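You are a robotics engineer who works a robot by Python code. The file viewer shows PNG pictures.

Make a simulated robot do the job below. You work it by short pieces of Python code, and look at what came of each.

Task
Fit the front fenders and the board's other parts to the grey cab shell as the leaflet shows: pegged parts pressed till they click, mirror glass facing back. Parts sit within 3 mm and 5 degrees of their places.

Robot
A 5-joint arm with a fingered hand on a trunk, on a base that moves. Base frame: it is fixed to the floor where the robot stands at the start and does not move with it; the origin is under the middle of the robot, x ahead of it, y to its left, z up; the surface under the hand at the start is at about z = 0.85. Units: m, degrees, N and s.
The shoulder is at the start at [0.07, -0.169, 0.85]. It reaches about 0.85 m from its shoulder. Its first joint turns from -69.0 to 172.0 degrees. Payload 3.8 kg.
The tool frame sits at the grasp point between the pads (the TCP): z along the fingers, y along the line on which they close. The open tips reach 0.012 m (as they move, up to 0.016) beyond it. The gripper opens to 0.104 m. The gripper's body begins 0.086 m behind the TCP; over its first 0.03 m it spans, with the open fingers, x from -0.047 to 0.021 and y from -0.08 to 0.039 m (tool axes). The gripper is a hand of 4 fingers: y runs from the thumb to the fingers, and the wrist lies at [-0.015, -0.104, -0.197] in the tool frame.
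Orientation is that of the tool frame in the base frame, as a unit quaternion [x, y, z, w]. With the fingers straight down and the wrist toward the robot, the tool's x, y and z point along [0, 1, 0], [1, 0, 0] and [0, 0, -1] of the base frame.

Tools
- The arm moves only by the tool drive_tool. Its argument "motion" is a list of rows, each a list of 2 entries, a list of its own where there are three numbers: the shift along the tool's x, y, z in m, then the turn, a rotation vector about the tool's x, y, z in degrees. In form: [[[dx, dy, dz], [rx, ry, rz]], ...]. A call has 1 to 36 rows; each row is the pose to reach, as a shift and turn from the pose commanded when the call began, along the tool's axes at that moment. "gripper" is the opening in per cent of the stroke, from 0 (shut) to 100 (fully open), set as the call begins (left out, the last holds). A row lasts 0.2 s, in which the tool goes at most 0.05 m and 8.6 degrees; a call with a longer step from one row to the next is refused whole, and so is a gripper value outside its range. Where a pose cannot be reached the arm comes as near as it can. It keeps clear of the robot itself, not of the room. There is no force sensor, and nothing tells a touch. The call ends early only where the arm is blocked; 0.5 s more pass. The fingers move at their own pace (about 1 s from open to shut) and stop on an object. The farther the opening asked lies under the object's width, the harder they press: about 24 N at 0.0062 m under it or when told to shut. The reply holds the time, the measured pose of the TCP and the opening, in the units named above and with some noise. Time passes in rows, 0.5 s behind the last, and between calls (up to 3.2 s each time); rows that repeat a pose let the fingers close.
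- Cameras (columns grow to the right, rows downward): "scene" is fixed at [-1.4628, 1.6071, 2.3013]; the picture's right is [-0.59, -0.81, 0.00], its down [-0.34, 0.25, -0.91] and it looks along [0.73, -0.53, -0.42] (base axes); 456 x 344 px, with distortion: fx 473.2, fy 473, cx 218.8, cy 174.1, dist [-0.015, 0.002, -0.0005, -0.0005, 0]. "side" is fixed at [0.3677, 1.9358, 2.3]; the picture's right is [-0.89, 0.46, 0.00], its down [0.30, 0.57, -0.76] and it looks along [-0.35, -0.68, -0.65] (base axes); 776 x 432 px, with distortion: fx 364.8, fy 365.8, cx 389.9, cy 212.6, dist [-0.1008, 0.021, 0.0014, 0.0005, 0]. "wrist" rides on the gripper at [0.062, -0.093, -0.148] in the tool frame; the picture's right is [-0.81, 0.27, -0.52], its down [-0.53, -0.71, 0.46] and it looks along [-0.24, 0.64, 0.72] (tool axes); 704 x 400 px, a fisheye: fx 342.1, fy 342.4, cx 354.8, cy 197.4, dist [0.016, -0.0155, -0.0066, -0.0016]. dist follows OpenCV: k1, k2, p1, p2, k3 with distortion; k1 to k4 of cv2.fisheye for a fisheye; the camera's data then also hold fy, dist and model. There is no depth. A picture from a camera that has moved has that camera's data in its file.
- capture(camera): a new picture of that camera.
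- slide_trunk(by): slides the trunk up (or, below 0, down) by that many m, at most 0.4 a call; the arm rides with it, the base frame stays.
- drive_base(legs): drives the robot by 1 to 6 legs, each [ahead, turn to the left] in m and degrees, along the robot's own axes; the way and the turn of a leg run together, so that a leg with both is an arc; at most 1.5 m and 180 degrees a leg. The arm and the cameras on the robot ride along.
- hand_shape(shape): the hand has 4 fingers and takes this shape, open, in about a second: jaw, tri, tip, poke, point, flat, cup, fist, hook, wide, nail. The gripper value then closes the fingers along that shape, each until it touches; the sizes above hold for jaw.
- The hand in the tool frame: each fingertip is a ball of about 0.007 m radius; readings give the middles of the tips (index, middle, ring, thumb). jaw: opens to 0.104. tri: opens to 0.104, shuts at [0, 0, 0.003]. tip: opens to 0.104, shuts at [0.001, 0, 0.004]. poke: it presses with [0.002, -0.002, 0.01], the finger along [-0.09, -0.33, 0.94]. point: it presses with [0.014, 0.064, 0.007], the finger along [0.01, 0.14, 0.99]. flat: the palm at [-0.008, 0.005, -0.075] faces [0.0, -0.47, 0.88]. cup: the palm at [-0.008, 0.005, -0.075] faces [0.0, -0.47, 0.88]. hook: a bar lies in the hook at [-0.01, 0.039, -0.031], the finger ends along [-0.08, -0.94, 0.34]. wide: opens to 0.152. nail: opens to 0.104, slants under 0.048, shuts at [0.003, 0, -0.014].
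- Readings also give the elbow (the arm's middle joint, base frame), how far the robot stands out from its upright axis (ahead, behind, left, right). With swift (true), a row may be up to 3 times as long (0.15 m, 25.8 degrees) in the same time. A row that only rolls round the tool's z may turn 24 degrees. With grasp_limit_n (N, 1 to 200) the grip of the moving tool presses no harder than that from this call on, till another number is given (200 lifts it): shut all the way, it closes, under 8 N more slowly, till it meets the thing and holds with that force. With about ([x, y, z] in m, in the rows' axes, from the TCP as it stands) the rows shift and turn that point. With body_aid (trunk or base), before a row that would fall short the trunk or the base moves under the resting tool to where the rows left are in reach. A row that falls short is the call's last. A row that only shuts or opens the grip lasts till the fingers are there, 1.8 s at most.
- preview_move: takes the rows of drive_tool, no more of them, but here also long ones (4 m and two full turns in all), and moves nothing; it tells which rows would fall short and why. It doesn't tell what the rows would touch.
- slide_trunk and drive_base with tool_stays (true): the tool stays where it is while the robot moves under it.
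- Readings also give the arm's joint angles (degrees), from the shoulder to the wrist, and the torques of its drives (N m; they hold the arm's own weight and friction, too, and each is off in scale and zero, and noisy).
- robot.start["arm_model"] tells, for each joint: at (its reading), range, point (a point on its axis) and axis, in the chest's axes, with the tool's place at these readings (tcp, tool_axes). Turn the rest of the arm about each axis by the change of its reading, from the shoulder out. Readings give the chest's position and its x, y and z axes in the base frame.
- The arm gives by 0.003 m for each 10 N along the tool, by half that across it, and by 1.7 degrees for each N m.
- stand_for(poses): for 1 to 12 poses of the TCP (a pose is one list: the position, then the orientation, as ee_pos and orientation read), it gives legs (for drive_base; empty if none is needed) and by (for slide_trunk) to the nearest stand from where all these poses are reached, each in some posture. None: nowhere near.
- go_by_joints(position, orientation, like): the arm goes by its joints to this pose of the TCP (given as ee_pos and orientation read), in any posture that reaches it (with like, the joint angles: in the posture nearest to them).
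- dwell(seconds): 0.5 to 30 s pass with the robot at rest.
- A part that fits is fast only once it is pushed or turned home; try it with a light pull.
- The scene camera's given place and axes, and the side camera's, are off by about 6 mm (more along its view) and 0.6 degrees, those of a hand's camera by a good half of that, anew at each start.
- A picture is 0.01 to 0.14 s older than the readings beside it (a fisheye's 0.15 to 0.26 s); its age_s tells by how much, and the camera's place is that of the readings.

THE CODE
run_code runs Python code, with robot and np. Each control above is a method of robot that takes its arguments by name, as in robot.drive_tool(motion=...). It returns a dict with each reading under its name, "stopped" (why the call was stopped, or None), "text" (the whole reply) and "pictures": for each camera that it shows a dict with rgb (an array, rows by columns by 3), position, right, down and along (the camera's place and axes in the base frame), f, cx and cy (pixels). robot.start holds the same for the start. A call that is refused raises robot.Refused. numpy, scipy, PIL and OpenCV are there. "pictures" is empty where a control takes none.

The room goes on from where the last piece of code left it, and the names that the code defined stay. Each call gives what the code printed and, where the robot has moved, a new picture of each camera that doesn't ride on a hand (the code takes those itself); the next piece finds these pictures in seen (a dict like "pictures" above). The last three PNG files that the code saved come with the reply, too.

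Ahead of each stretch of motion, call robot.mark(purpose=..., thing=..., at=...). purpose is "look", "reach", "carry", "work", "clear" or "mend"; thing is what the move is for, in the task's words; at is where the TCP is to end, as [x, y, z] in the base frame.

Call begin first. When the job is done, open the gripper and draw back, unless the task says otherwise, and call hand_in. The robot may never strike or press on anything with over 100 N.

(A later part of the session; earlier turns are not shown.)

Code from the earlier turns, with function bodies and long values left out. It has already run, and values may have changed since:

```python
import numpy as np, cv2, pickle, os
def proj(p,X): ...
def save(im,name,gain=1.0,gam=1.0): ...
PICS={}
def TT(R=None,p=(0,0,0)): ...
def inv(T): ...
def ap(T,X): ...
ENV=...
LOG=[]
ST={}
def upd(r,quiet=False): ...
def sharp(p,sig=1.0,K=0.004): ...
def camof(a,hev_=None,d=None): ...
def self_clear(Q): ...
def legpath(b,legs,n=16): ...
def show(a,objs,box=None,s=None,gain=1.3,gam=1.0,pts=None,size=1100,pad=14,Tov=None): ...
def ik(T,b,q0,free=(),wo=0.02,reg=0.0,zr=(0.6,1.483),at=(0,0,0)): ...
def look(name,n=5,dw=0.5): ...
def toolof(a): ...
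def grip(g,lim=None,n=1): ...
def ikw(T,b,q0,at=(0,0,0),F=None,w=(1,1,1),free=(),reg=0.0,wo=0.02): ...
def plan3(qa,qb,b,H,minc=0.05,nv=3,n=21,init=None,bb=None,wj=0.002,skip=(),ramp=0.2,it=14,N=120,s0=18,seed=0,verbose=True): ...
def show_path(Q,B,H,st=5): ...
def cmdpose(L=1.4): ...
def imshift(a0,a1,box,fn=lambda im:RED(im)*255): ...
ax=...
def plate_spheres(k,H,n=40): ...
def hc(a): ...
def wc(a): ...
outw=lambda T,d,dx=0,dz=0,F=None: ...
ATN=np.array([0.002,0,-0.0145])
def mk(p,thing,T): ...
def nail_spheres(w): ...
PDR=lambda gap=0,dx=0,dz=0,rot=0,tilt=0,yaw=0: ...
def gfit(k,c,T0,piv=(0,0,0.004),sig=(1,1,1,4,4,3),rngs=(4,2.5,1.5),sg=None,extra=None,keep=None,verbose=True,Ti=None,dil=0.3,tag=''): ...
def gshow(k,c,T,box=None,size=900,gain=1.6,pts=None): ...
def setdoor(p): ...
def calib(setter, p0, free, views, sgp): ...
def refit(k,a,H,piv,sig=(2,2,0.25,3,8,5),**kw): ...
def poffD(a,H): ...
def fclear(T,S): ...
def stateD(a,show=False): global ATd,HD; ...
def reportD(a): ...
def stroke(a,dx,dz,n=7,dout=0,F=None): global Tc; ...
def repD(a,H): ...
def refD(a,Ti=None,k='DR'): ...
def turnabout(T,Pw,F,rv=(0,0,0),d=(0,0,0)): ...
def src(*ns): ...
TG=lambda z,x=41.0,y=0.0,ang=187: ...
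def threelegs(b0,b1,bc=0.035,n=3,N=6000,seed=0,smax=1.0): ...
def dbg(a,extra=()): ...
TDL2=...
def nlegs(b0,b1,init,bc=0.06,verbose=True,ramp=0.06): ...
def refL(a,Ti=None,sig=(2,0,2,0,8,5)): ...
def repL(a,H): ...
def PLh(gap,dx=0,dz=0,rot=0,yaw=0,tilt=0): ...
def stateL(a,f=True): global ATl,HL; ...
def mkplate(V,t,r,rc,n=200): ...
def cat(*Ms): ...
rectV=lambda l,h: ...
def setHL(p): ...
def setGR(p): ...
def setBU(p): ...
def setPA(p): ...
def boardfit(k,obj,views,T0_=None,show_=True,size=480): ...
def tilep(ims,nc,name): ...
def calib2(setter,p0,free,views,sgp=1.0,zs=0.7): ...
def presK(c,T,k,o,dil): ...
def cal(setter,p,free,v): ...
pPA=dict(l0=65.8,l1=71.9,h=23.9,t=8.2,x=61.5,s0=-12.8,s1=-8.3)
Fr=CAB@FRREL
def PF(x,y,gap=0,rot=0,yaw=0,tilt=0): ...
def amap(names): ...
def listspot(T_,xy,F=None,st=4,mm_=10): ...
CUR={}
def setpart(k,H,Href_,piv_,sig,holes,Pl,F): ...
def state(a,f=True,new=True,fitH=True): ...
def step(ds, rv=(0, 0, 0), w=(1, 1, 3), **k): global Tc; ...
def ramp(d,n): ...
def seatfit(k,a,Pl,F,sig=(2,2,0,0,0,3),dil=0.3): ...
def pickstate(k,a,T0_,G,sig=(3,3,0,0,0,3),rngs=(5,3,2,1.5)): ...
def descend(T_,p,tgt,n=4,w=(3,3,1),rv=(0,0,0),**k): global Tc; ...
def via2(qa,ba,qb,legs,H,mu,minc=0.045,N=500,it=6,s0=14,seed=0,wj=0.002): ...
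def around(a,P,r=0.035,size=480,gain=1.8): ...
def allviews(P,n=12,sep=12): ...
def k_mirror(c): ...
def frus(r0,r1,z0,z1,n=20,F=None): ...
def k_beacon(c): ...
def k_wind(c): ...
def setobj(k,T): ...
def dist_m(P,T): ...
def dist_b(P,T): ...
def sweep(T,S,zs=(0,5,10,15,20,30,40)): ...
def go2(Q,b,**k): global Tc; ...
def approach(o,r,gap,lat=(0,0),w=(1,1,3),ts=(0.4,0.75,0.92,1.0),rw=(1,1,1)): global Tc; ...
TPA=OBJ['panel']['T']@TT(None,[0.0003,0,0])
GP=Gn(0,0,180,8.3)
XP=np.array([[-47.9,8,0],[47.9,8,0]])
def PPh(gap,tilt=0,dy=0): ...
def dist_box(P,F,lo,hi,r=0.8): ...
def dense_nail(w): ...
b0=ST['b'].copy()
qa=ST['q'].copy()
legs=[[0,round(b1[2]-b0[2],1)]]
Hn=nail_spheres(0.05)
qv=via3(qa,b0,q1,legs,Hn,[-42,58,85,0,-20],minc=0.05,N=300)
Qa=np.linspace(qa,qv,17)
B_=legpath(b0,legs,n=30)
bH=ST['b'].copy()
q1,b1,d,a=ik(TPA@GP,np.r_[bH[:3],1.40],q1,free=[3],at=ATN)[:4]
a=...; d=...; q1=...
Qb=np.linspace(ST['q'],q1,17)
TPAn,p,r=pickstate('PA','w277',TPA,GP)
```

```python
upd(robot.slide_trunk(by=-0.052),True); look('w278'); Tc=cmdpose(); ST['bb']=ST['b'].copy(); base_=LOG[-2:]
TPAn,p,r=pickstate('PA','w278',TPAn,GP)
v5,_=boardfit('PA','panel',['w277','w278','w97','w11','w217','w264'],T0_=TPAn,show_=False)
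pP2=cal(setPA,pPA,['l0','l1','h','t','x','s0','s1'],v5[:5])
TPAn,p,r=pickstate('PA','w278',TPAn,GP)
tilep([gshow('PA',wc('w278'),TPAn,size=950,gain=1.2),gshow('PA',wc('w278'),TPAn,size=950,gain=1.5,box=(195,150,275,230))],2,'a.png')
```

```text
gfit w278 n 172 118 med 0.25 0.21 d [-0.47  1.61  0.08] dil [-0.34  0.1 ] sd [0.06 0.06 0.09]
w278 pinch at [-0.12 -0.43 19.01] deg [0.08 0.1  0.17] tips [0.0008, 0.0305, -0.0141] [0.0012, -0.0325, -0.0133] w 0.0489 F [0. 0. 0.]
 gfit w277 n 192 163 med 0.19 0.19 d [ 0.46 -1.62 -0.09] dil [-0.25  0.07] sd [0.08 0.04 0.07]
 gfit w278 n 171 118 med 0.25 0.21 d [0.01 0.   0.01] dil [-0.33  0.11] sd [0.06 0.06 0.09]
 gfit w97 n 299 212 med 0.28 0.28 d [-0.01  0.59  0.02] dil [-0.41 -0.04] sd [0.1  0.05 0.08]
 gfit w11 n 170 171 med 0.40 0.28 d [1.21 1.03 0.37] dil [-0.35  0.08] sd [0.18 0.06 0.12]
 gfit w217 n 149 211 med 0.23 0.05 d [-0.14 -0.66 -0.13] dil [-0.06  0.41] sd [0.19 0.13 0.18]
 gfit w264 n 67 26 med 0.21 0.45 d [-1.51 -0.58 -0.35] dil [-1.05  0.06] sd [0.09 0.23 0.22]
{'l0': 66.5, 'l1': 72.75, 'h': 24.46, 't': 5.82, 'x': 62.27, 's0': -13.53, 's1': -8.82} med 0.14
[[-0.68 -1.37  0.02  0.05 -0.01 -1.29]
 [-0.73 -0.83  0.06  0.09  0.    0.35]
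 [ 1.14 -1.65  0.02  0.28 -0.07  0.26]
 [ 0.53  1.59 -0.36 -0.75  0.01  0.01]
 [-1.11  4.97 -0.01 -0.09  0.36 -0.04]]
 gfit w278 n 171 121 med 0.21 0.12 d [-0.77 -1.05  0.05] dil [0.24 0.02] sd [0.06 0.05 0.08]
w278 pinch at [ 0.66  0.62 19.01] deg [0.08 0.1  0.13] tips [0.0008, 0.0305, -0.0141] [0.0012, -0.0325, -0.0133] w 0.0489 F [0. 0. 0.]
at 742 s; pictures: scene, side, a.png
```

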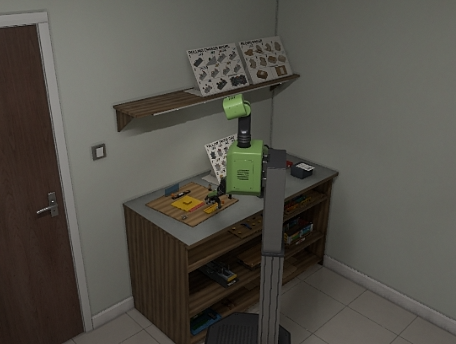

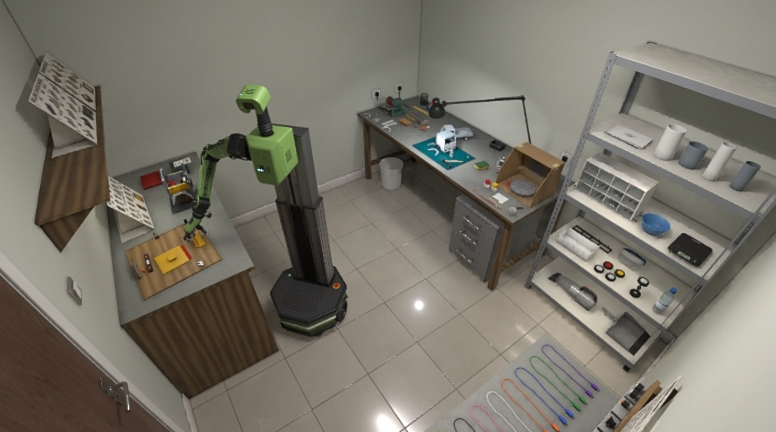

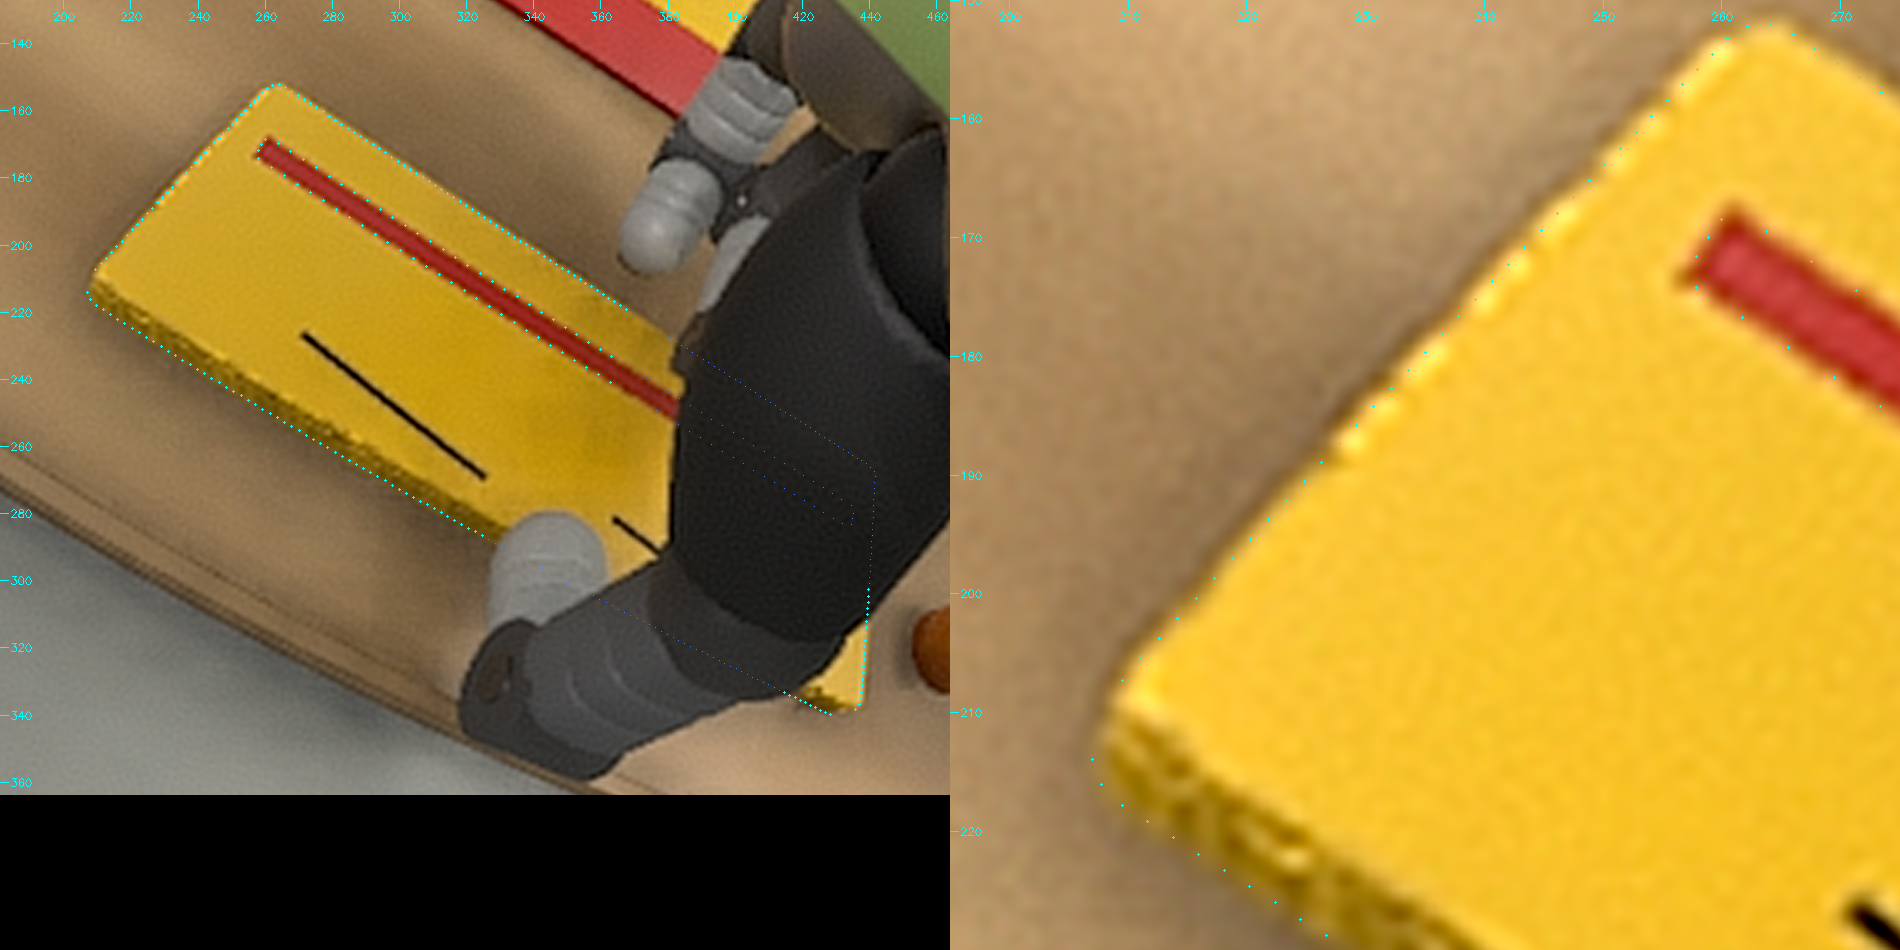

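```python
setPA(pPA); TPAn,p,r=pickstate('PA','w278',TPAn,GP)
def band(a,T,x0,x1,h,c=None):
    c=camof(a) if c is None else c; xs=np.linspace(x0,x1,40); zs=np.arange(-4,14,0.25); P=np.array([[x,h,z] for z in zs for x in xs])/1000; uv=proj(c,ap(T,P)).astype(np.float32).reshape(len(zs),len(xs),2)
    return zs,cv2.remap(sharp(c)['rgb'].astype(np.float32),uv[...,0],uv[...,1],cv2.INTER_CUBIC).mean(1)
import matplotlib; matplotlib.use('Agg'); import matplotlib.pyplot as plt
fig,ax=plt.subplots(1,4,figsize=(18,5))
TD189=None
for A_,(a,T_,x0,x1,h,c) in zip(ax,[('w278',TPAn,10,60,23.9,None),('w277',TPAn@TT(None,[0.00046,-0.00162,0]),10,60,23.9,None),('w218',TDL2,-50,-25,21.64,None),('w214',PDR(0,-2.0,0.97),-30,50,21.64,None)]):
    zs,pr=band(a,T_,x0,x1,h,c); [A_.plot(zs,pr[:,i],'rgb'[i]) for i in range(3)]; A_.set_title(a); A_.grid()
fig.savefig('a.png',dpi=100); plt.close(fig)
```

```text
gfit w278 n 171 118 med 0.23 0.20 d [ 0.77  1.04 -0.04] dil [-0.32  0.11] sd [0.06 0.06 0.09]
w278 pinch at [-0.11 -0.43 19.01] deg [0.08 0.1  0.16] tips [0.0008, 0.0305, -0.0141] [0.0012, -0.0325, -0.0133] w 0.0489 F [0. 0. 0.]
Traceback (most recent call last):
  File "code597", line 5, in <module>
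    import matplotlib; matplotlib.use('Agg'); import matplotlib.pyplot as plt
    ^^^^^^^^^^^^^^^^^
ModuleNotFoundError: No module named 'matplotlib'
at 742 s; pictures: none, as the robot has not moved
```

```python
for (a,T_,x0,x1,h,c) in [('w278',TPAn,10,60,23.9,None),('w277',TPAn@TT(None,[0.00046,-0.00162,0]),10,60,23.9,None),('w218',TDL2,-50,-25,21.64,None)]:
    zs,pr=band(a,T_,x0,x1,h,c); print(a); print(' z',' '.join('%4.0f'%z for z in zs[::4])); 
    for i in (0,2): print(' '+'RGB'[i],' '.join('%4.0f'%v for v in pr[::4,i]))
```

```text
w278
 z   -4   -3   -2   -1    0    1    2    3    4    5    6    7    8    9   10   11   12   13
 R   77   75   73   73   77   82   83   83   89   94   91  107  141  160  163  161  160  160
 B   38   38   36   32   26   18    7    1    4    8   -1    1   18   25   21   18   17   18
w277
 z   -4   -3   -2   -1    0    1    2    3    4    5    6    7    8    9   10   11   12   13
 R   83   83   83   84   86   87   89   94  100  107  118  134  151  166  172  172  170  169
 B   44   42   38   33   25   16    9    6    4    4    6   13   21   28   29   27   25   24
w218
 z   -4   -3   -2   -1    0    1    2    3    4    5    6    7    8    9   10   11   12   13
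 R   54   48   41   37   38   41   44   49   51   45   46   80  137  188  211  209  202  199
 B   38   31   23   14    8    4    3    5    6   -5   -9   19   71  121  146  146  140  137
at 742 s; pictures: none, as the robot has not moved
```

```python
descend(TPAn,p,(0,0.3,7.0),n=2); look('w279'); TPAn,p,r=pickstate('PA','w279',TPAn,GP,rngs=(3,2,1.5))
T_=gfit('PA',wc('w279'),TPAn,piv=(0,0,0.004),sig=(3,3,4,0,0,1),rngs=(2,1.5,1.5)); print(ap(inv(T_)@toolof('w279'),ATN)*1000, ap(inv(TPAn)@Tc,ATN)*1000)
print(imshift('w278','w279',(325,280,365,330)),imshift('w278','w279',(364,175,396,208)))
save(gshow('PA',wc('w279'),TPAn,size=950,gain=1.2),'a.png')
```

```text
end q [-42.8  54.1  98.2 -32.4  79.2] mm 0.00 deg [-0.28  0.01 -0.15]
nudge t 742.7 None w 0.0488 tq [-1.87  9.3   4.77  0.34  0.05] []
 gfit w279 n 168 109 med 0.23 0.16 d [ 0.52 -1.31  0.12] dil [-0.12  0.18] sd [0.06 0.06 0.08]
w279 pinch at [0.43 1.44 9.13] deg [-0.23  0.02 -0.37] tips [0.0012, 0.0306, -0.0131] [0.0009, -0.0318, -0.0138] w 0.0489 F [-3.5 -0.7  3.7]
 gfit  n 168 107 med 0.23 0.20 d [0.03 0.23 0.31 0.01] dil [-0.22  0.15] sd [0.07 0.23 0.28 0.09]
[0.4009 1.2018 8.82  ] [0.4366 2.5601 6.0958]
(array([ 1. , -0.9]), 0.97) (array([ 0.5, -1.7]), 0.98)
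at 743 s; pictures: scene, side, a.png
```

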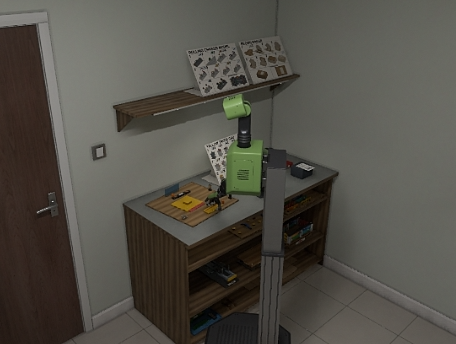

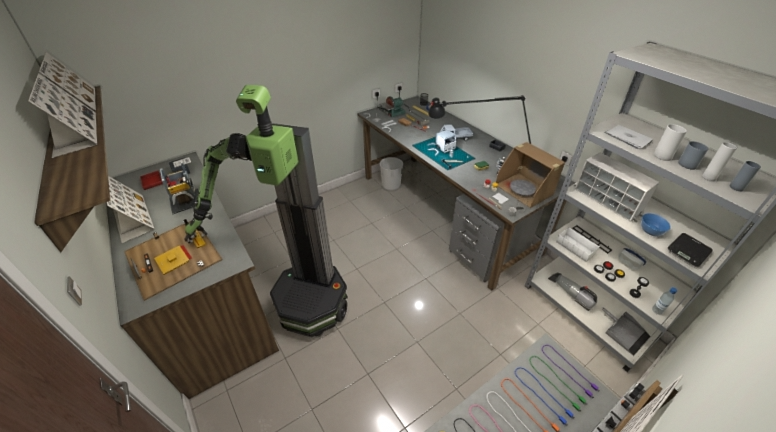

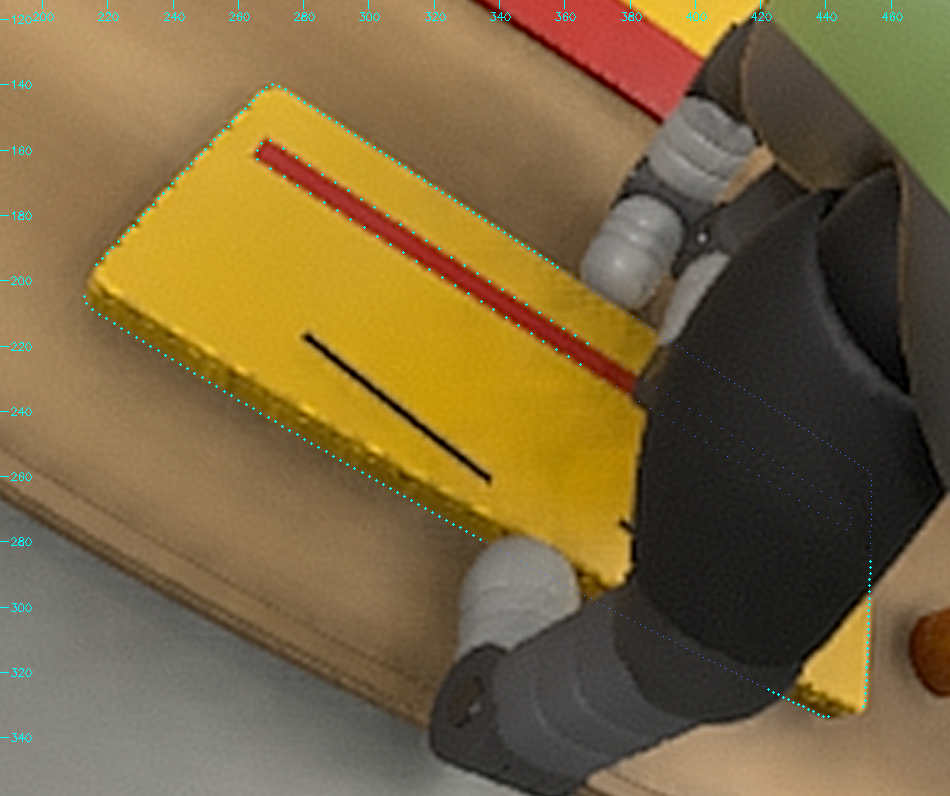

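```python
grip(0,20); look('w280'); TPAn,p,r=pickstate('PA','w280',TPAn,GP,rngs=(4,3,2,1.5))
T_=gfit('PA',wc('w280'),TPAn,piv=(0,0,0.004),sig=(3,3,4,0,0,1),rngs=(2,1.5,1.5)); print(ap(inv(T_)@toolof('w280'),ATN)*1000)
HP0=inv(toolof('w280'))@T_; print(HP0.round(4)); ENV.pop('p_panel',None)
Tpl=PPh(3,4)@inv(HP0); mk('carry','front panel',Tpl)
upd(robot.slide_trunk(by=0.015),True); look('w281'); PVP=(0,0,0.006)
HP=gfit('PA',hc('w281'),HP0,piv=PVP,sig=(2,0,2,0,6,5),rngs=(4,3,2,1.5),tag='w281'); print(ST['r']['gripper_width'])
save(gshow('PA',hc('w281'),HP,size=950,gain=1.2),'a.png')
```

```text
grip t 744.1 w 0.0432 tips [0.0013, 0.0295, -0.014] [0.0009, -0.0283, -0.0148] None
 gfit w280 n 166 109 med 0.23 0.26 d [0.38 2.08 0.26] dil [-0.62  0.12] sd [0.05 0.06 0.09]
w280 pinch at [-0.52  0.23  7.54] deg [-0.17 -0.07 -0.66] tips [0.002, 0.0289, -0.0136] [0.0009, -0.0282, -0.0141] w 0.0426 F [-1.1 -0.2  1.8]
 gfit  n 166 109 med 0.20 0.19 d [-0.12 -0.67 -0.82  0.09] dil [-0.26  0.13] sd [0.07 0.22 0.28 0.08]
[-0.3983  0.9004  8.3585]
[[ 0.9999 -0.0131  0.0012  0.0024]
 [-0.0131 -0.9999  0.003   0.0009]
 [ 0.0012 -0.0031 -1.     -0.0061]
 [ 0.      0.      0.      1.    ]]
 gfit w281 n 169 109 med 0.17 0.15 d [-0.01  0.11  0.42 -0.67] dil [-0.21  0.15] sd [0.06 0.06 0.15 0.13]
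0.0426
at 746 s; pictures: scene, side, a.png
```

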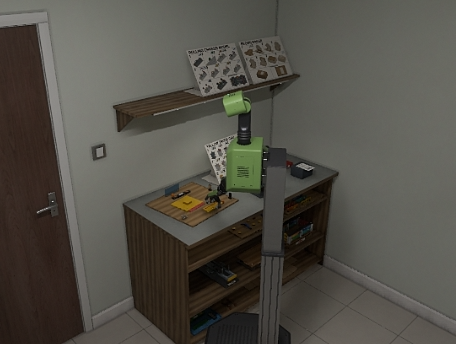

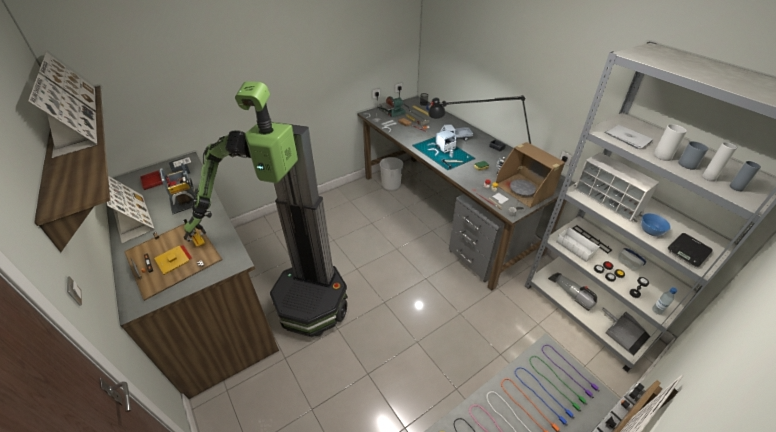

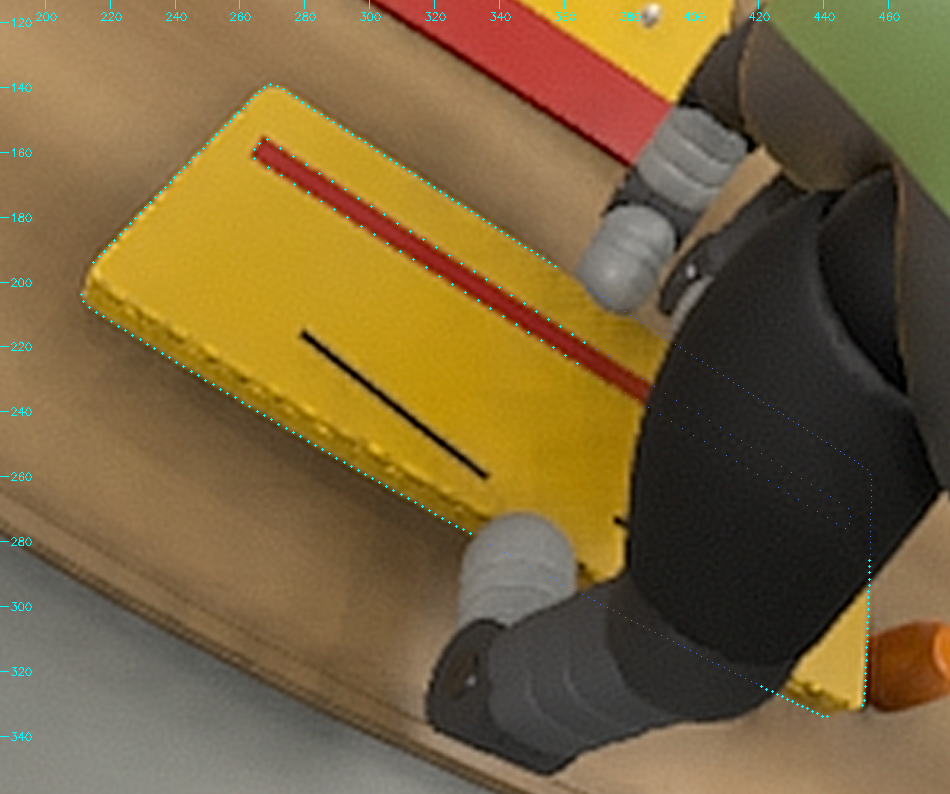

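```python
upd(robot.slide_trunk(by=round(1.455-ST['b'][3],4)),True); Tc=cmdpose(); ST['bb']=ST['b'].copy()
b0=ST['b'].copy(); qa=ST['q'].copy(); Tpl=PPh(3,4)@inv(HP)
q2,b2,d,a=ik(Tpl,np.r_[b0[:2],17,b0[3]],[-37,63,60,19,-108],free=[2],at=ATN)[:4]; print(q2.round(1),b2.round(3))
HnP=np.r_[nail_spheres(0.044),plate_spheres('PA',HP,40)]
Tpre=outw(Tpl,28,0,0,F=Fr); qpre=ikw(Tpre,b2,q2,at=ATN,F=Fr,w=(1,3,3))[0]; print(qpre.round(1))
legs=[[0,round(b2[2]-b0[2],1)]]
qv=via3(qa,b0,qpre,legs,HnP,[-48,62,95,-5,0],minc=0.05,N=300)
Qa=np.linspace(qa,qv,17); show_path(Qa,np.tile(b0,(17,1)),HnP,st=4)
B_=legpath(b0,legs,n=30); show_path(np.tile(qv,(len(B_),1)),B_,HnP,st=8)
Qb=plan3(qv,qpre,b2,HnP,minc=0.04,nv=1,n=21); show_path(Qb,np.tile(b2,(len(Qb),1)),HnP,st=8)
```

```text
[ -37.6   65.1   64.2   15.9 -107.2] [ 0.152  0.272 15.825  1.454]
[-51.1  75.1  70.   13.9 -95.7]
via cost 1.39 [-56.  63.  95.  15.  -0.] short 0.010 [0.634 0.163 0.927] [ 0.503 -0.076  0.927]
[[-43.     54.     98.    -33.     79.      0.687   0.147   0.903   0.04 ]
 [-46.     56.     97.    -21.     60.      0.674   0.148   0.903   0.044]
 [-49.     58.     97.     -9.     40.      0.662   0.151   0.907   0.04 ]
 [-53.     61.     96.      3.     20.      0.649   0.155   0.914   0.044]
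 [-56.     63.     95.     15.     -0.      0.634   0.163   0.927   0.046]]
len 0.06 {'bench': 0.0436, 'board': 0.0404, 'p_bc1': 0.0402} self 0.148 margin 10
[[-56.     63.     95.     15.     -0.      0.634   0.163   0.927   0.046]
 [-56.     63.     95.     15.     -0.      0.611   0.091   0.927   0.046]
 [-56.     63.     95.     15.     -0.      0.578   0.022   0.927   0.046]
 [-56.     63.     95.     15.     -0.      0.534  -0.04    0.927   0.052]]
len 0.28 {'bench': 0.0456} self 0.160 margin 10
plan cost 0.48 len 0.26 (direct 0.25) minclear 0.021 mid 0.045 margin 9 self 0.160
[[-56.     63.     95.     15.     -0.      0.502  -0.076   0.927   0.067]
 [-57.     64.     89.     20.    -25.      0.511  -0.117   0.928   0.058]
 [-57.     66.     84.     23.    -47.      0.528  -0.156   0.937   0.047]
 [-56.     68.     79.     23.    -66.      0.554  -0.194   0.951   0.051]
 [-54.     71.     74.     20.    -83.      0.589  -0.235   0.972   0.057]
 [-51.     75.     70.     14.    -96.      0.634  -0.279   1.004   0.021]]
len 0.26 {'bench': 0.045, 'c_floor': 0.0371, 'c_front': 0.0205, 'c_sideL': 0.027, 'c_fpL': 0.0269, 'c_brkL': 0.028, 'c_sideR': 0.0245, 'c_fpR': 0.0249, 'c_brkR': 0.0265, 'dash': 0.0402, 'a_wheel': 0.0555, 'a_F1a': 0.0407, 'a_F2a': 0.0435, 'a_doorR': 0.034, 'a_doorL': 0.0363, 'a_hl1': 0.0311, 'a_hl2': 0.0287, 'a_grille': 0.0302} self 0.160 margin 9
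at 747 s; pictures: scene, side
```

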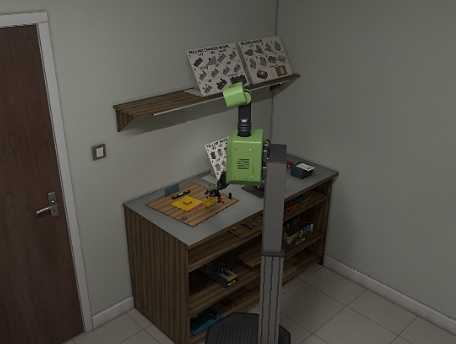

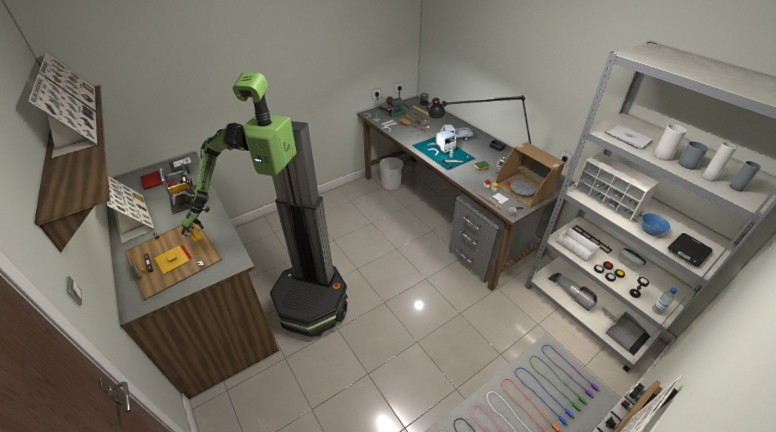

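```python
qv=np.array([-52,61,96,10,0.]); Qa=np.linspace(qa,qv,17); show_path(Qa,np.tile(b0,(17,1)),HnP,st=16); B_=legpath(b0,legs,n=30); show_path(np.tile(qv,(len(B_),1)),B_,HnP,st=29)
go2(Qa,b0)
upd(robot.drive_base(legs=legs)); b2=ST['b'].copy(); Tc=cmdpose(); ST['bb']=b2.copy()
print(ikw(Tpl,b2,q2,at=ATN,F=Fr,w=(1,3,3))[::3], ik(Tpl,b2,q2,free=[3],at=ATN)[:2])
qpre=ikw(Tpre,b2,q2,at=ATN,F=Fr,w=(1,1,2))[0]
Qb=plan3(ST['q'],qpre,b2,HnP,minc=0.04,nv=1,n=21); show_path(Qb,np.tile(b2,(len(Qb),1)),HnP,st=8)
go2(Qb,b2)
setpart('PA',HP,HP0,PVP,(2,0,2,0,6,5),XP,PF(0,31.0),Fr); CUR['rngs']=(5,3,2,1.5); CUR['occ']=('hl1','hl2','grille'); CUR['dil']=0.3
o,r=state('w282',f=False)
tilep([show('w282',['cab','pegs'],size=950),gshow('PA',hc('w282'),CUR['H'],size=950,gain=2)],2,'a.png')
```

```text
[[-43.     54.     98.    -33.     79.      0.687   0.147   0.903   0.04 ]
 [-52.     61.     96.     10.      0.      0.656   0.181   0.931   0.046]]
len 0.05 {'bench': 0.0445, 'board': 0.041, 'p_bc1': 0.0402} self 0.148 margin 14
[[-52.     61.     96.     10.      0.      0.656   0.181   0.931   0.046]
 [-52.     61.     96.     10.      0.      0.531  -0.073   0.931   0.052]]
len 0.29 {'bench': 0.046, 'board': 0.0482} self 0.158 margin 14
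rows 14 t 750.4 None q [-52.   61.3  96.1   9.9   0.5] w 0.0426 tq [-0.96  7.66  4.02  0.98 -0.01] err [-1.65 -0.34 -0.43] []
t 752.5 stop None tcp [0.5314, -0.0727, 0.9324] q [-52.   61.2  96.   10.1   0.3] b [ 0.1516  0.2726 15.8793  1.4543] w 0.0422 tq [-1.21  8.55  4.5   0.76  0.08]
(array([ -37.8323,   65.3033,   64.213 ,   15.9353, -106.9865]), array([-0.1829,  0.0178, -0.0127])) (array([ -37.5823,   65.0557,   64.021 ,   16.0565, -107.2662]), array([ 0.1516,  0.2726, 15.8793,  1.4548]))
plan cost 0.49 len 0.25 (direct 0.24) minclear 0.016 mid 0.044 margin 11 self 0.159
[[ -52.      61.      96.      10.       0.       0.532   -0.072    0.931    0.052]
 [ -55.      64.      89.      18.     -20.       0.529   -0.118    0.931    0.048]
 [ -55.      67.      83.      23.     -41.       0.542   -0.161    0.94     0.044]
 [ -54.      68.      76.      26.     -62.       0.567   -0.201    0.957    0.055]
 [ -50.      69.      69.      27.     -84.       0.599   -0.239    0.98     0.05 ]
 [ -44.      68.      62.      25.    -107.       0.634   -0.277    1.006    0.016]]
len 0.25 {'bench': 0.0435, 'c_floor': 0.0282, 'c_front': 0.0164, 'c_sideL': 0.0365, 'c_fpL': 0.0355, 'c_brkL': 0.0372, 'c_sideR': 0.0205, 'c_fpR': 0.0206, 'c_brkR': 0.0229, 'dash': 0.0369, 'a_wheel': 0.0593, 'a_F1a': 0.0326, 'a_F2a': 0.0472, 'a_doorR': 0.0302, 'a_doorL': 0.0459, 'a_hl1': 0.0321, 'a_hl2': 0.0203, 'a_grille': 0.024} self 0.159 margin 11
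rows 17 t 756.4 None q [ -43.7   68.2   61.9   25.2 -107.1] w 0.0424 tq [-0.23 12.59  0.8   0.49  0.02] err [ 0.87 -0.14  0.69] []
cam w282 coarse 0.82 [-1.9  0.8  0.7 -1.7 -0.1 -2.3] [678, 221]
 gfit w282 n 168 109 med 0.20 0.13 d [-0.16 -0.23  0.26 -0.57] dil [-0.05  0.23] sd [0.07 0.06 0.15 0.11]
w282 holes [[1.43, 0.4, 35.44], [0.7, -1.98, 23.82]] deg [-7.66  7.05 -0.96] cmd-cam [-2.1  0.1  0.6] w 0.0424 F
at 757 s; pictures: scene, side, a.png
```

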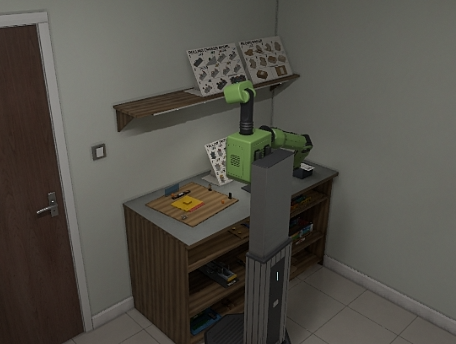

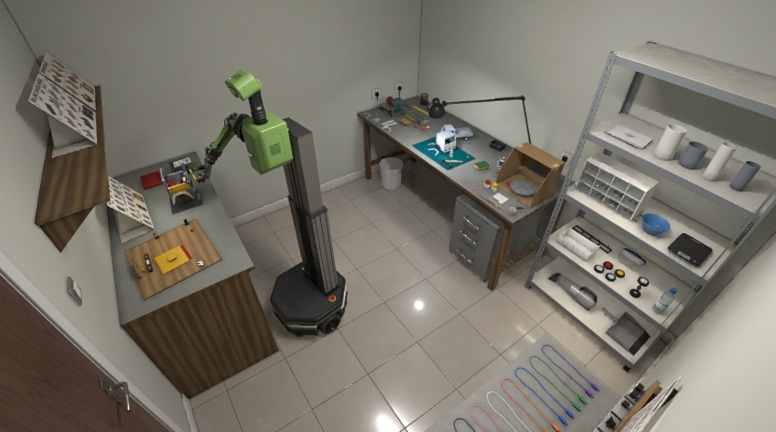

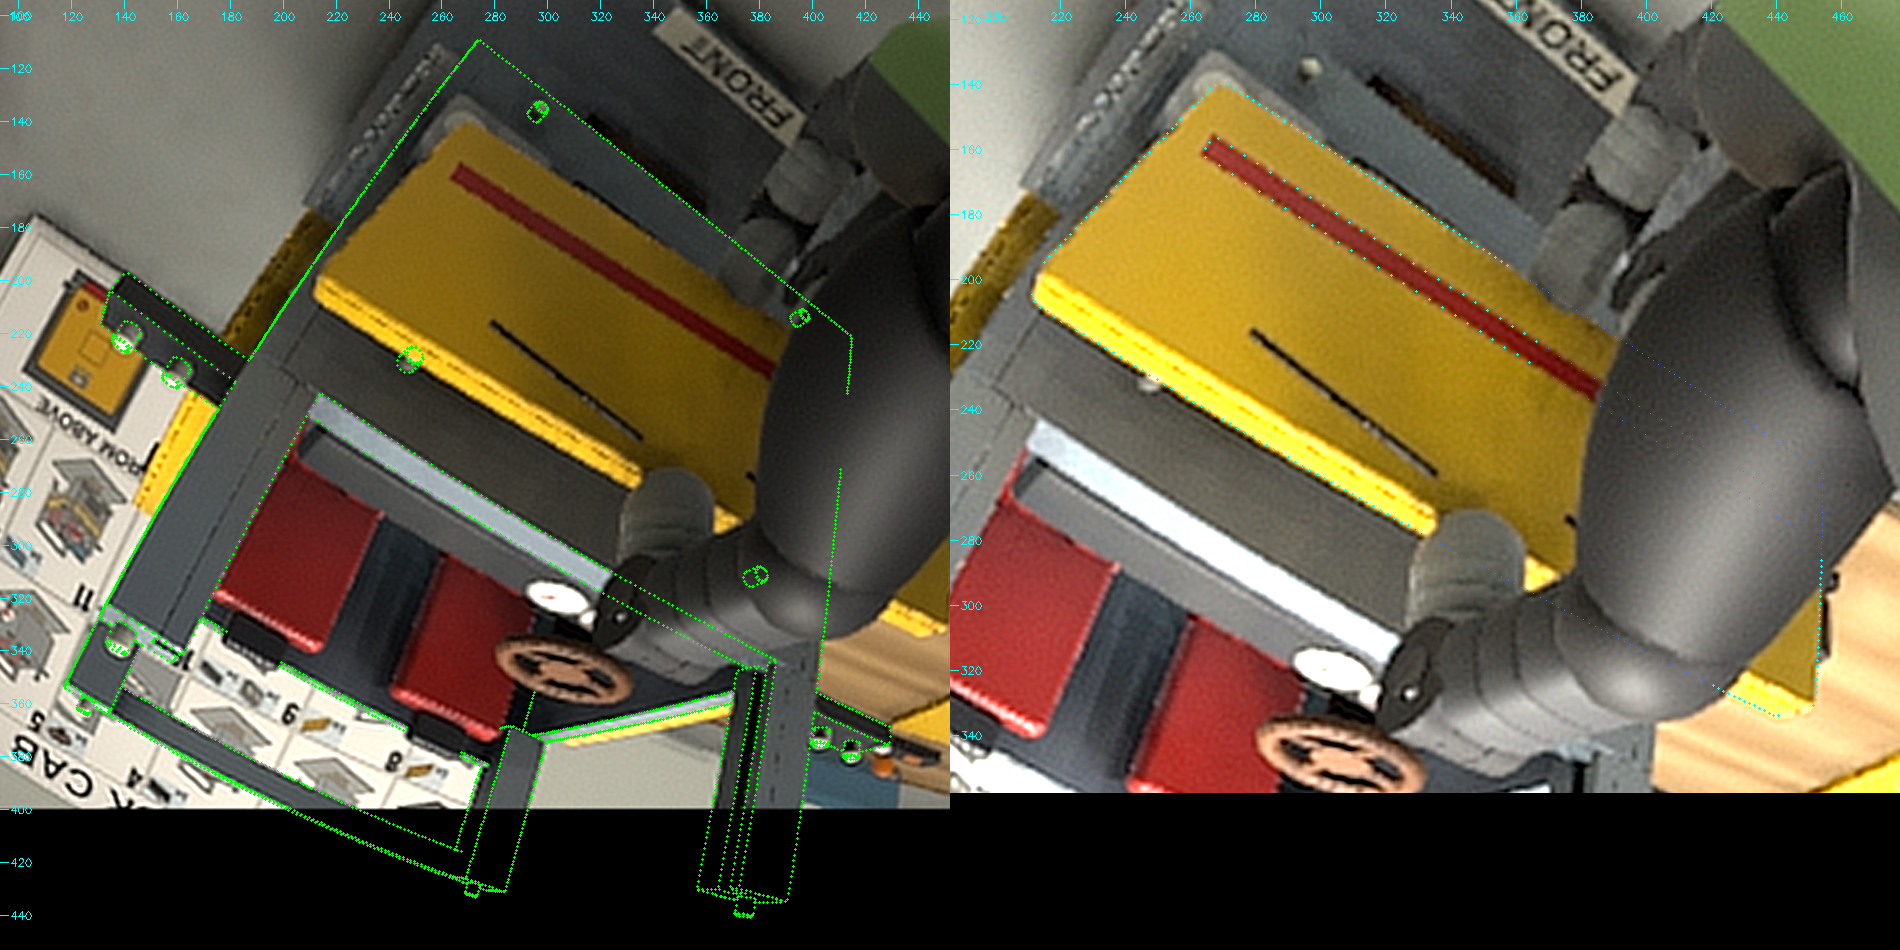

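View /tmp/w282.png

```text
The path /tmp/w282.png does not exist. Please provide a valid path.
```

```python
import os,inspect
print(os.getcwd()); fs=sorted(os.listdir('.'),key=lambda f:os.path.getmtime(f)); print(fs[-15:])
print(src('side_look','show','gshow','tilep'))
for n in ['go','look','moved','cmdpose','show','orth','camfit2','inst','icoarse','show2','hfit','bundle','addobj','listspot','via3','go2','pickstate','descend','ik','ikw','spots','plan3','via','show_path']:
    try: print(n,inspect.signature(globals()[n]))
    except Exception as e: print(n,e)
```

```text
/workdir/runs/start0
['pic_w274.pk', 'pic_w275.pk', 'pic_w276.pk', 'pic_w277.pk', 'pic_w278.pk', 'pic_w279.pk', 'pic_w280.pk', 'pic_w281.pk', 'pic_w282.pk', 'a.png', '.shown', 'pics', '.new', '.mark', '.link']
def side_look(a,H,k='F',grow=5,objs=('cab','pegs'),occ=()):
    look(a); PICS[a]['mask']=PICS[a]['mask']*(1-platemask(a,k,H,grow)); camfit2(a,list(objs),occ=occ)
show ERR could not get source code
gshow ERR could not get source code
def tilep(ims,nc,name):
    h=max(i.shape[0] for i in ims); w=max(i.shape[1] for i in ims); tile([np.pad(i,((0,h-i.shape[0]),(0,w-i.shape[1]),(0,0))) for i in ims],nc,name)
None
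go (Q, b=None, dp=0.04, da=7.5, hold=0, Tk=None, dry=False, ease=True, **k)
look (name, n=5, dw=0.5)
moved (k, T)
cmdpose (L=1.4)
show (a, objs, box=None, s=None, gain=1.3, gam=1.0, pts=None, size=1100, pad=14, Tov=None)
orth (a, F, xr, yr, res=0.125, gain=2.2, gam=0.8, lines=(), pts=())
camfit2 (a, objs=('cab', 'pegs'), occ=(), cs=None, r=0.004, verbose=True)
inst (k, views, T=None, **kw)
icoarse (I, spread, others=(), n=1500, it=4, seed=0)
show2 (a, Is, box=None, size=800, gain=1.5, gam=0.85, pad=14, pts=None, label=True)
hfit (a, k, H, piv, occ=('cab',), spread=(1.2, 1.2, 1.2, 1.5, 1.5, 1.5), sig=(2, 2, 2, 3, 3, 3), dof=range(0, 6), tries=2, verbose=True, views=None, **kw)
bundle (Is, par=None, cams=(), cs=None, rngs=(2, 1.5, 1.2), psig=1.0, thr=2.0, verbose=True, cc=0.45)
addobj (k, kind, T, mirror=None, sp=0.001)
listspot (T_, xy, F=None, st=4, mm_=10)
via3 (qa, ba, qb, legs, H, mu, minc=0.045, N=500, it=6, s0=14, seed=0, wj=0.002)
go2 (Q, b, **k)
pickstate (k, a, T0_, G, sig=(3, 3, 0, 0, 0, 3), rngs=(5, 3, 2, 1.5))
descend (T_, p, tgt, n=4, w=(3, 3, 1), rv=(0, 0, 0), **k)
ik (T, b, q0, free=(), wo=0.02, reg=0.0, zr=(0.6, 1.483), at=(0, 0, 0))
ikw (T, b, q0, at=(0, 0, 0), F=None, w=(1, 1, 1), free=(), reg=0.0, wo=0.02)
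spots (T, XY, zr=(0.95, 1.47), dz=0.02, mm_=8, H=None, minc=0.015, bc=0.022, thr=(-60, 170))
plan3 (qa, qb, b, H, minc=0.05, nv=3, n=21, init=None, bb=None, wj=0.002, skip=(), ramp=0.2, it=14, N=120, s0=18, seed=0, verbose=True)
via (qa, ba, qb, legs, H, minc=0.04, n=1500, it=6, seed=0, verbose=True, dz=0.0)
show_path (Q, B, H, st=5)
at 757 s; pictures: none, as the robot has not moved
```

```python
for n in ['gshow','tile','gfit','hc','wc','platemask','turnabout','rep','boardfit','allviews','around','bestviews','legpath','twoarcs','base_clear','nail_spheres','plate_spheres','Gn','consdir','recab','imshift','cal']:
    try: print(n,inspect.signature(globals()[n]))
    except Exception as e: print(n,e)
print(CUR['H'].round(4), CUR['holes'], CUR['at'], o, r)
from PIL import Image
Image.fromarray(PICS['w282']['rgb']).resize((1408,800),Image.LANCZOS).save('a.png')
print(PICS['w282'].keys())
```

```text
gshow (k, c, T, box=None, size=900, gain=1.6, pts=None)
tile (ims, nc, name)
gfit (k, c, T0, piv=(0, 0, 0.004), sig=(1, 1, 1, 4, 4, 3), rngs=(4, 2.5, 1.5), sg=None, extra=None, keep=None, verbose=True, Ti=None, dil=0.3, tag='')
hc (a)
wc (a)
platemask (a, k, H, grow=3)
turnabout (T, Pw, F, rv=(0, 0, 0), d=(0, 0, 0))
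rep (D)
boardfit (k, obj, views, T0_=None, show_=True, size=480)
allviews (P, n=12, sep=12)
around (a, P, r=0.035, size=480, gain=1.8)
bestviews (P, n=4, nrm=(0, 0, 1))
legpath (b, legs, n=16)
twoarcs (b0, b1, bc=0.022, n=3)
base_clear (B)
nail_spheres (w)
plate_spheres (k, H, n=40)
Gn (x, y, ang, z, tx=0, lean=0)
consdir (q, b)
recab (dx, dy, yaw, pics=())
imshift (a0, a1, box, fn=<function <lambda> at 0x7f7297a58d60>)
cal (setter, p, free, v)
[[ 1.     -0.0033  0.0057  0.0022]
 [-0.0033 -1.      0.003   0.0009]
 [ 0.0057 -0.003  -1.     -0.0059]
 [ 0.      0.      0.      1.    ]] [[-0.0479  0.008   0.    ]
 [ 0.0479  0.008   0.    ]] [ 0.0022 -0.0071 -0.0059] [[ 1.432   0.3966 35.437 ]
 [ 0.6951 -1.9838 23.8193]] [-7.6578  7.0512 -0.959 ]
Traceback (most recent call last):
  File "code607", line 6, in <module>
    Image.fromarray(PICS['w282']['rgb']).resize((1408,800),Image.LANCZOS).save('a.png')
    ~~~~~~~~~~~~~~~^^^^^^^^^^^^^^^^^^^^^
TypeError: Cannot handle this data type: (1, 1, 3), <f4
at 757 s; pictures: none, as the robot has not moved
```

```python
print(PICS['w282'].keys(), PICS['w282']['rgb'].max())
def raw(a,s=2,gain=1.3,gam=0.85,box=None):
    im=PICS[a]['rgb']; im=np.clip(255*(np.clip(im*gain/255,0,1))**gam,0,255).astype(np.uint8)
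    if box is not None: im=im[box[1]:box[3],box[0]:box[2]]
    return np.array(Image.fromarray(im).resize((int(im.shape[1]*s),int(im.shape[0]*s)),Image.LANCZOS))
Image.fromarray(raw('w282')).save('a.png')
```

```text
dict_keys(['position', 'right', 'down', 'along', 'f', 'cx', 'cy', 'fy', 'dist', 'model', 'age_s', 'rgb', 'sd', 'r', 'tips', 'shape', 'mask', 'scene', '_g']) 249.4
at 757 s; pictures: a.png
```

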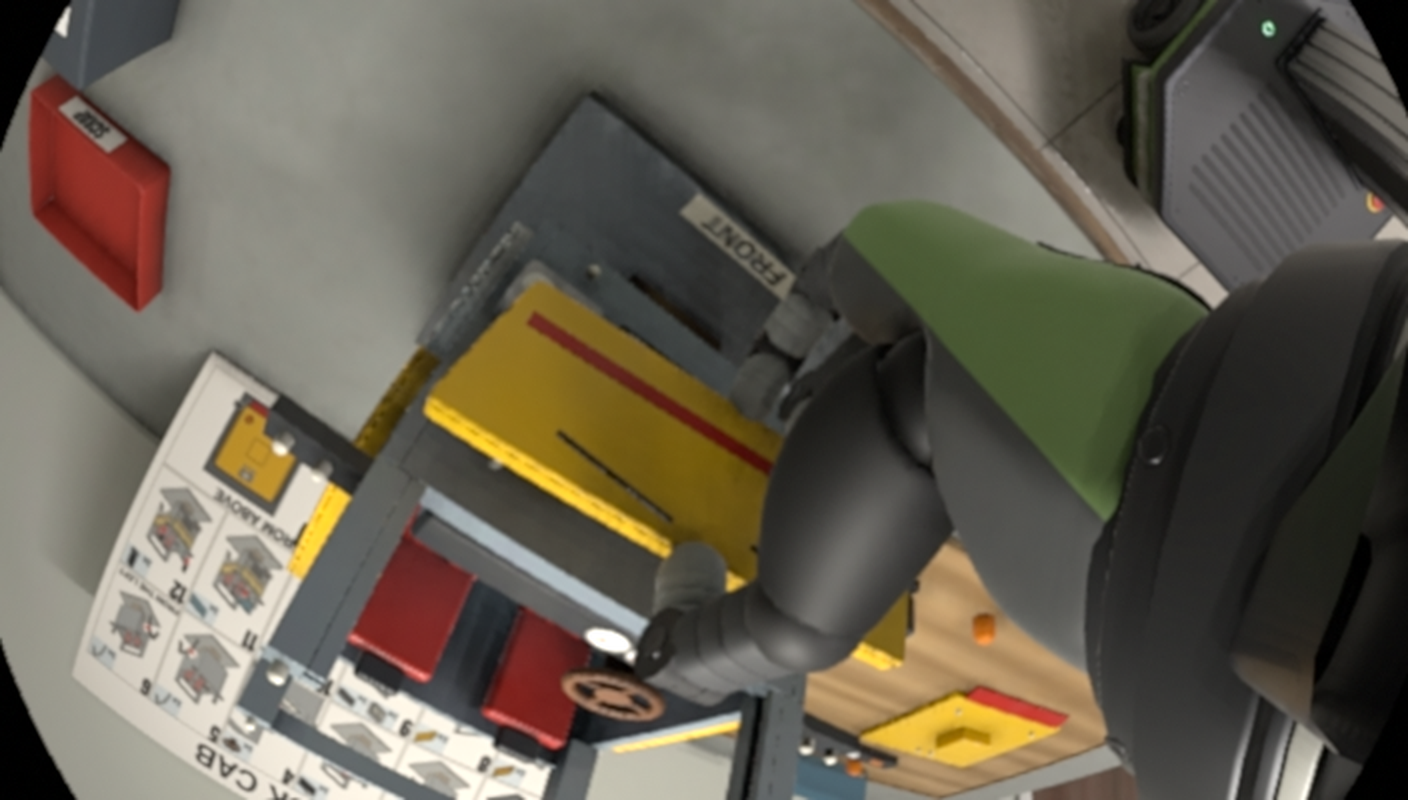

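```python
mk('carry','front panel',PPh(3)@inv(CUR['H']))
approach(o,r-np.array([-4.3,0,0]),8,w=(1,3,3))
o,r=state('w283',f=False)
Image.fromarray(raw('w283')).save('a.png')
```

```text
end q [ -41.5   68.    66.7   14.4 -103.5] mm 0.01 deg [-2.74  0.29 -0.19]
nudge t 758.0 None w 0.0428 tq [ 0.67 12.75  2.7   0.29  0.05] []
cam w283 coarse 0.79 [-0.7 -0.5  0.1 -1.   1.3 -2.6] [628, 212]
 gfit w283 n 164 107 med 0.27 0.13 d [-1.06  0.17  1.18  0.52] dil [-0.6   0.13] sd [0.07 0.07 0.19 0.14]
w283 holes [[-1.38, 0.49, 8.56], [-1.4, 1.97, 6.9]] deg [-7.16  0.94  0.95] cmd-cam [-2.  -1.   1.3] w 0.0428 F
at 759 s; pictures: scene, side, a.png
```

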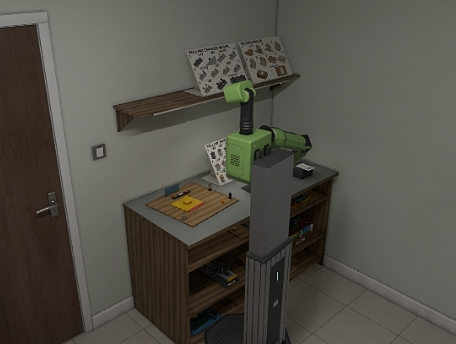

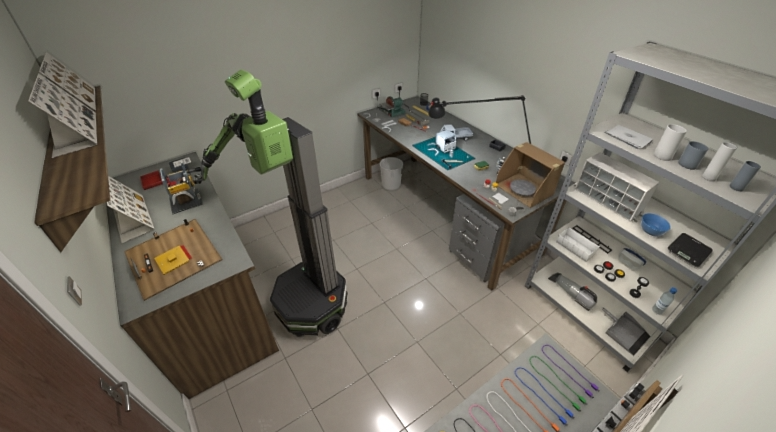

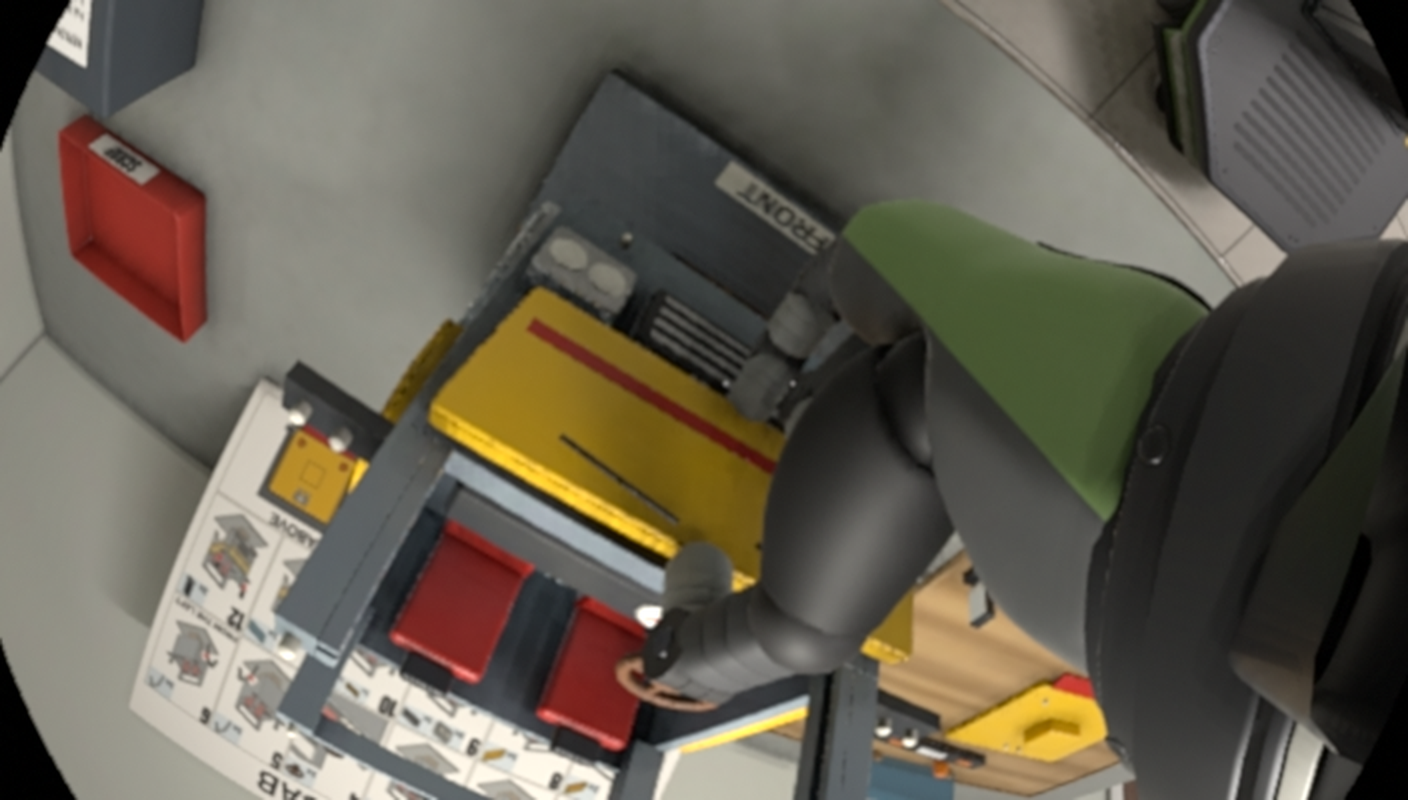

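```python
base_=LOG[-2:]
approach(o,r-np.array([-4.3,0,0]),4.8,w=(1,3,3),ts=(0.5,0.85,1.0))
o,r=state('w284')
Image.fromarray(np.hstack([gshow('PA',hc('w284'),CUR['H'],size=900)]) if False else raw('w284')).save('a.png')
```

```text
end q [ -39.    66.    64.9   15.9 -104.6] mm 0.00 deg [-0.76  0.09 -0.06]
nudge t 759.3 None w 0.0457 tq [ 2.1  12.87  1.48  0.33 -0.1 ] []
cam w284 coarse 0.83 [ 0.3 -0.3  1.5  0.  -0.2 -0.9] [627, 192]
 gfit w284 n 165 107 med 0.31 0.19 d [-1.15  0.45  0.37  0.59] dil [-0.62  0.07] sd [0.06 0.07 0.17 0.14]
w284 holes [[0.69, -0.07, 5.11], [0.68, -0.73, 5.93]] deg [-5.03 -0.48 -0.42] cmd-cam [-2.6 -0.6  0.9] w 0.0457 F [ 0.5  0.  -1.4]
at 760 s; pictures: scene, side, a.png
```

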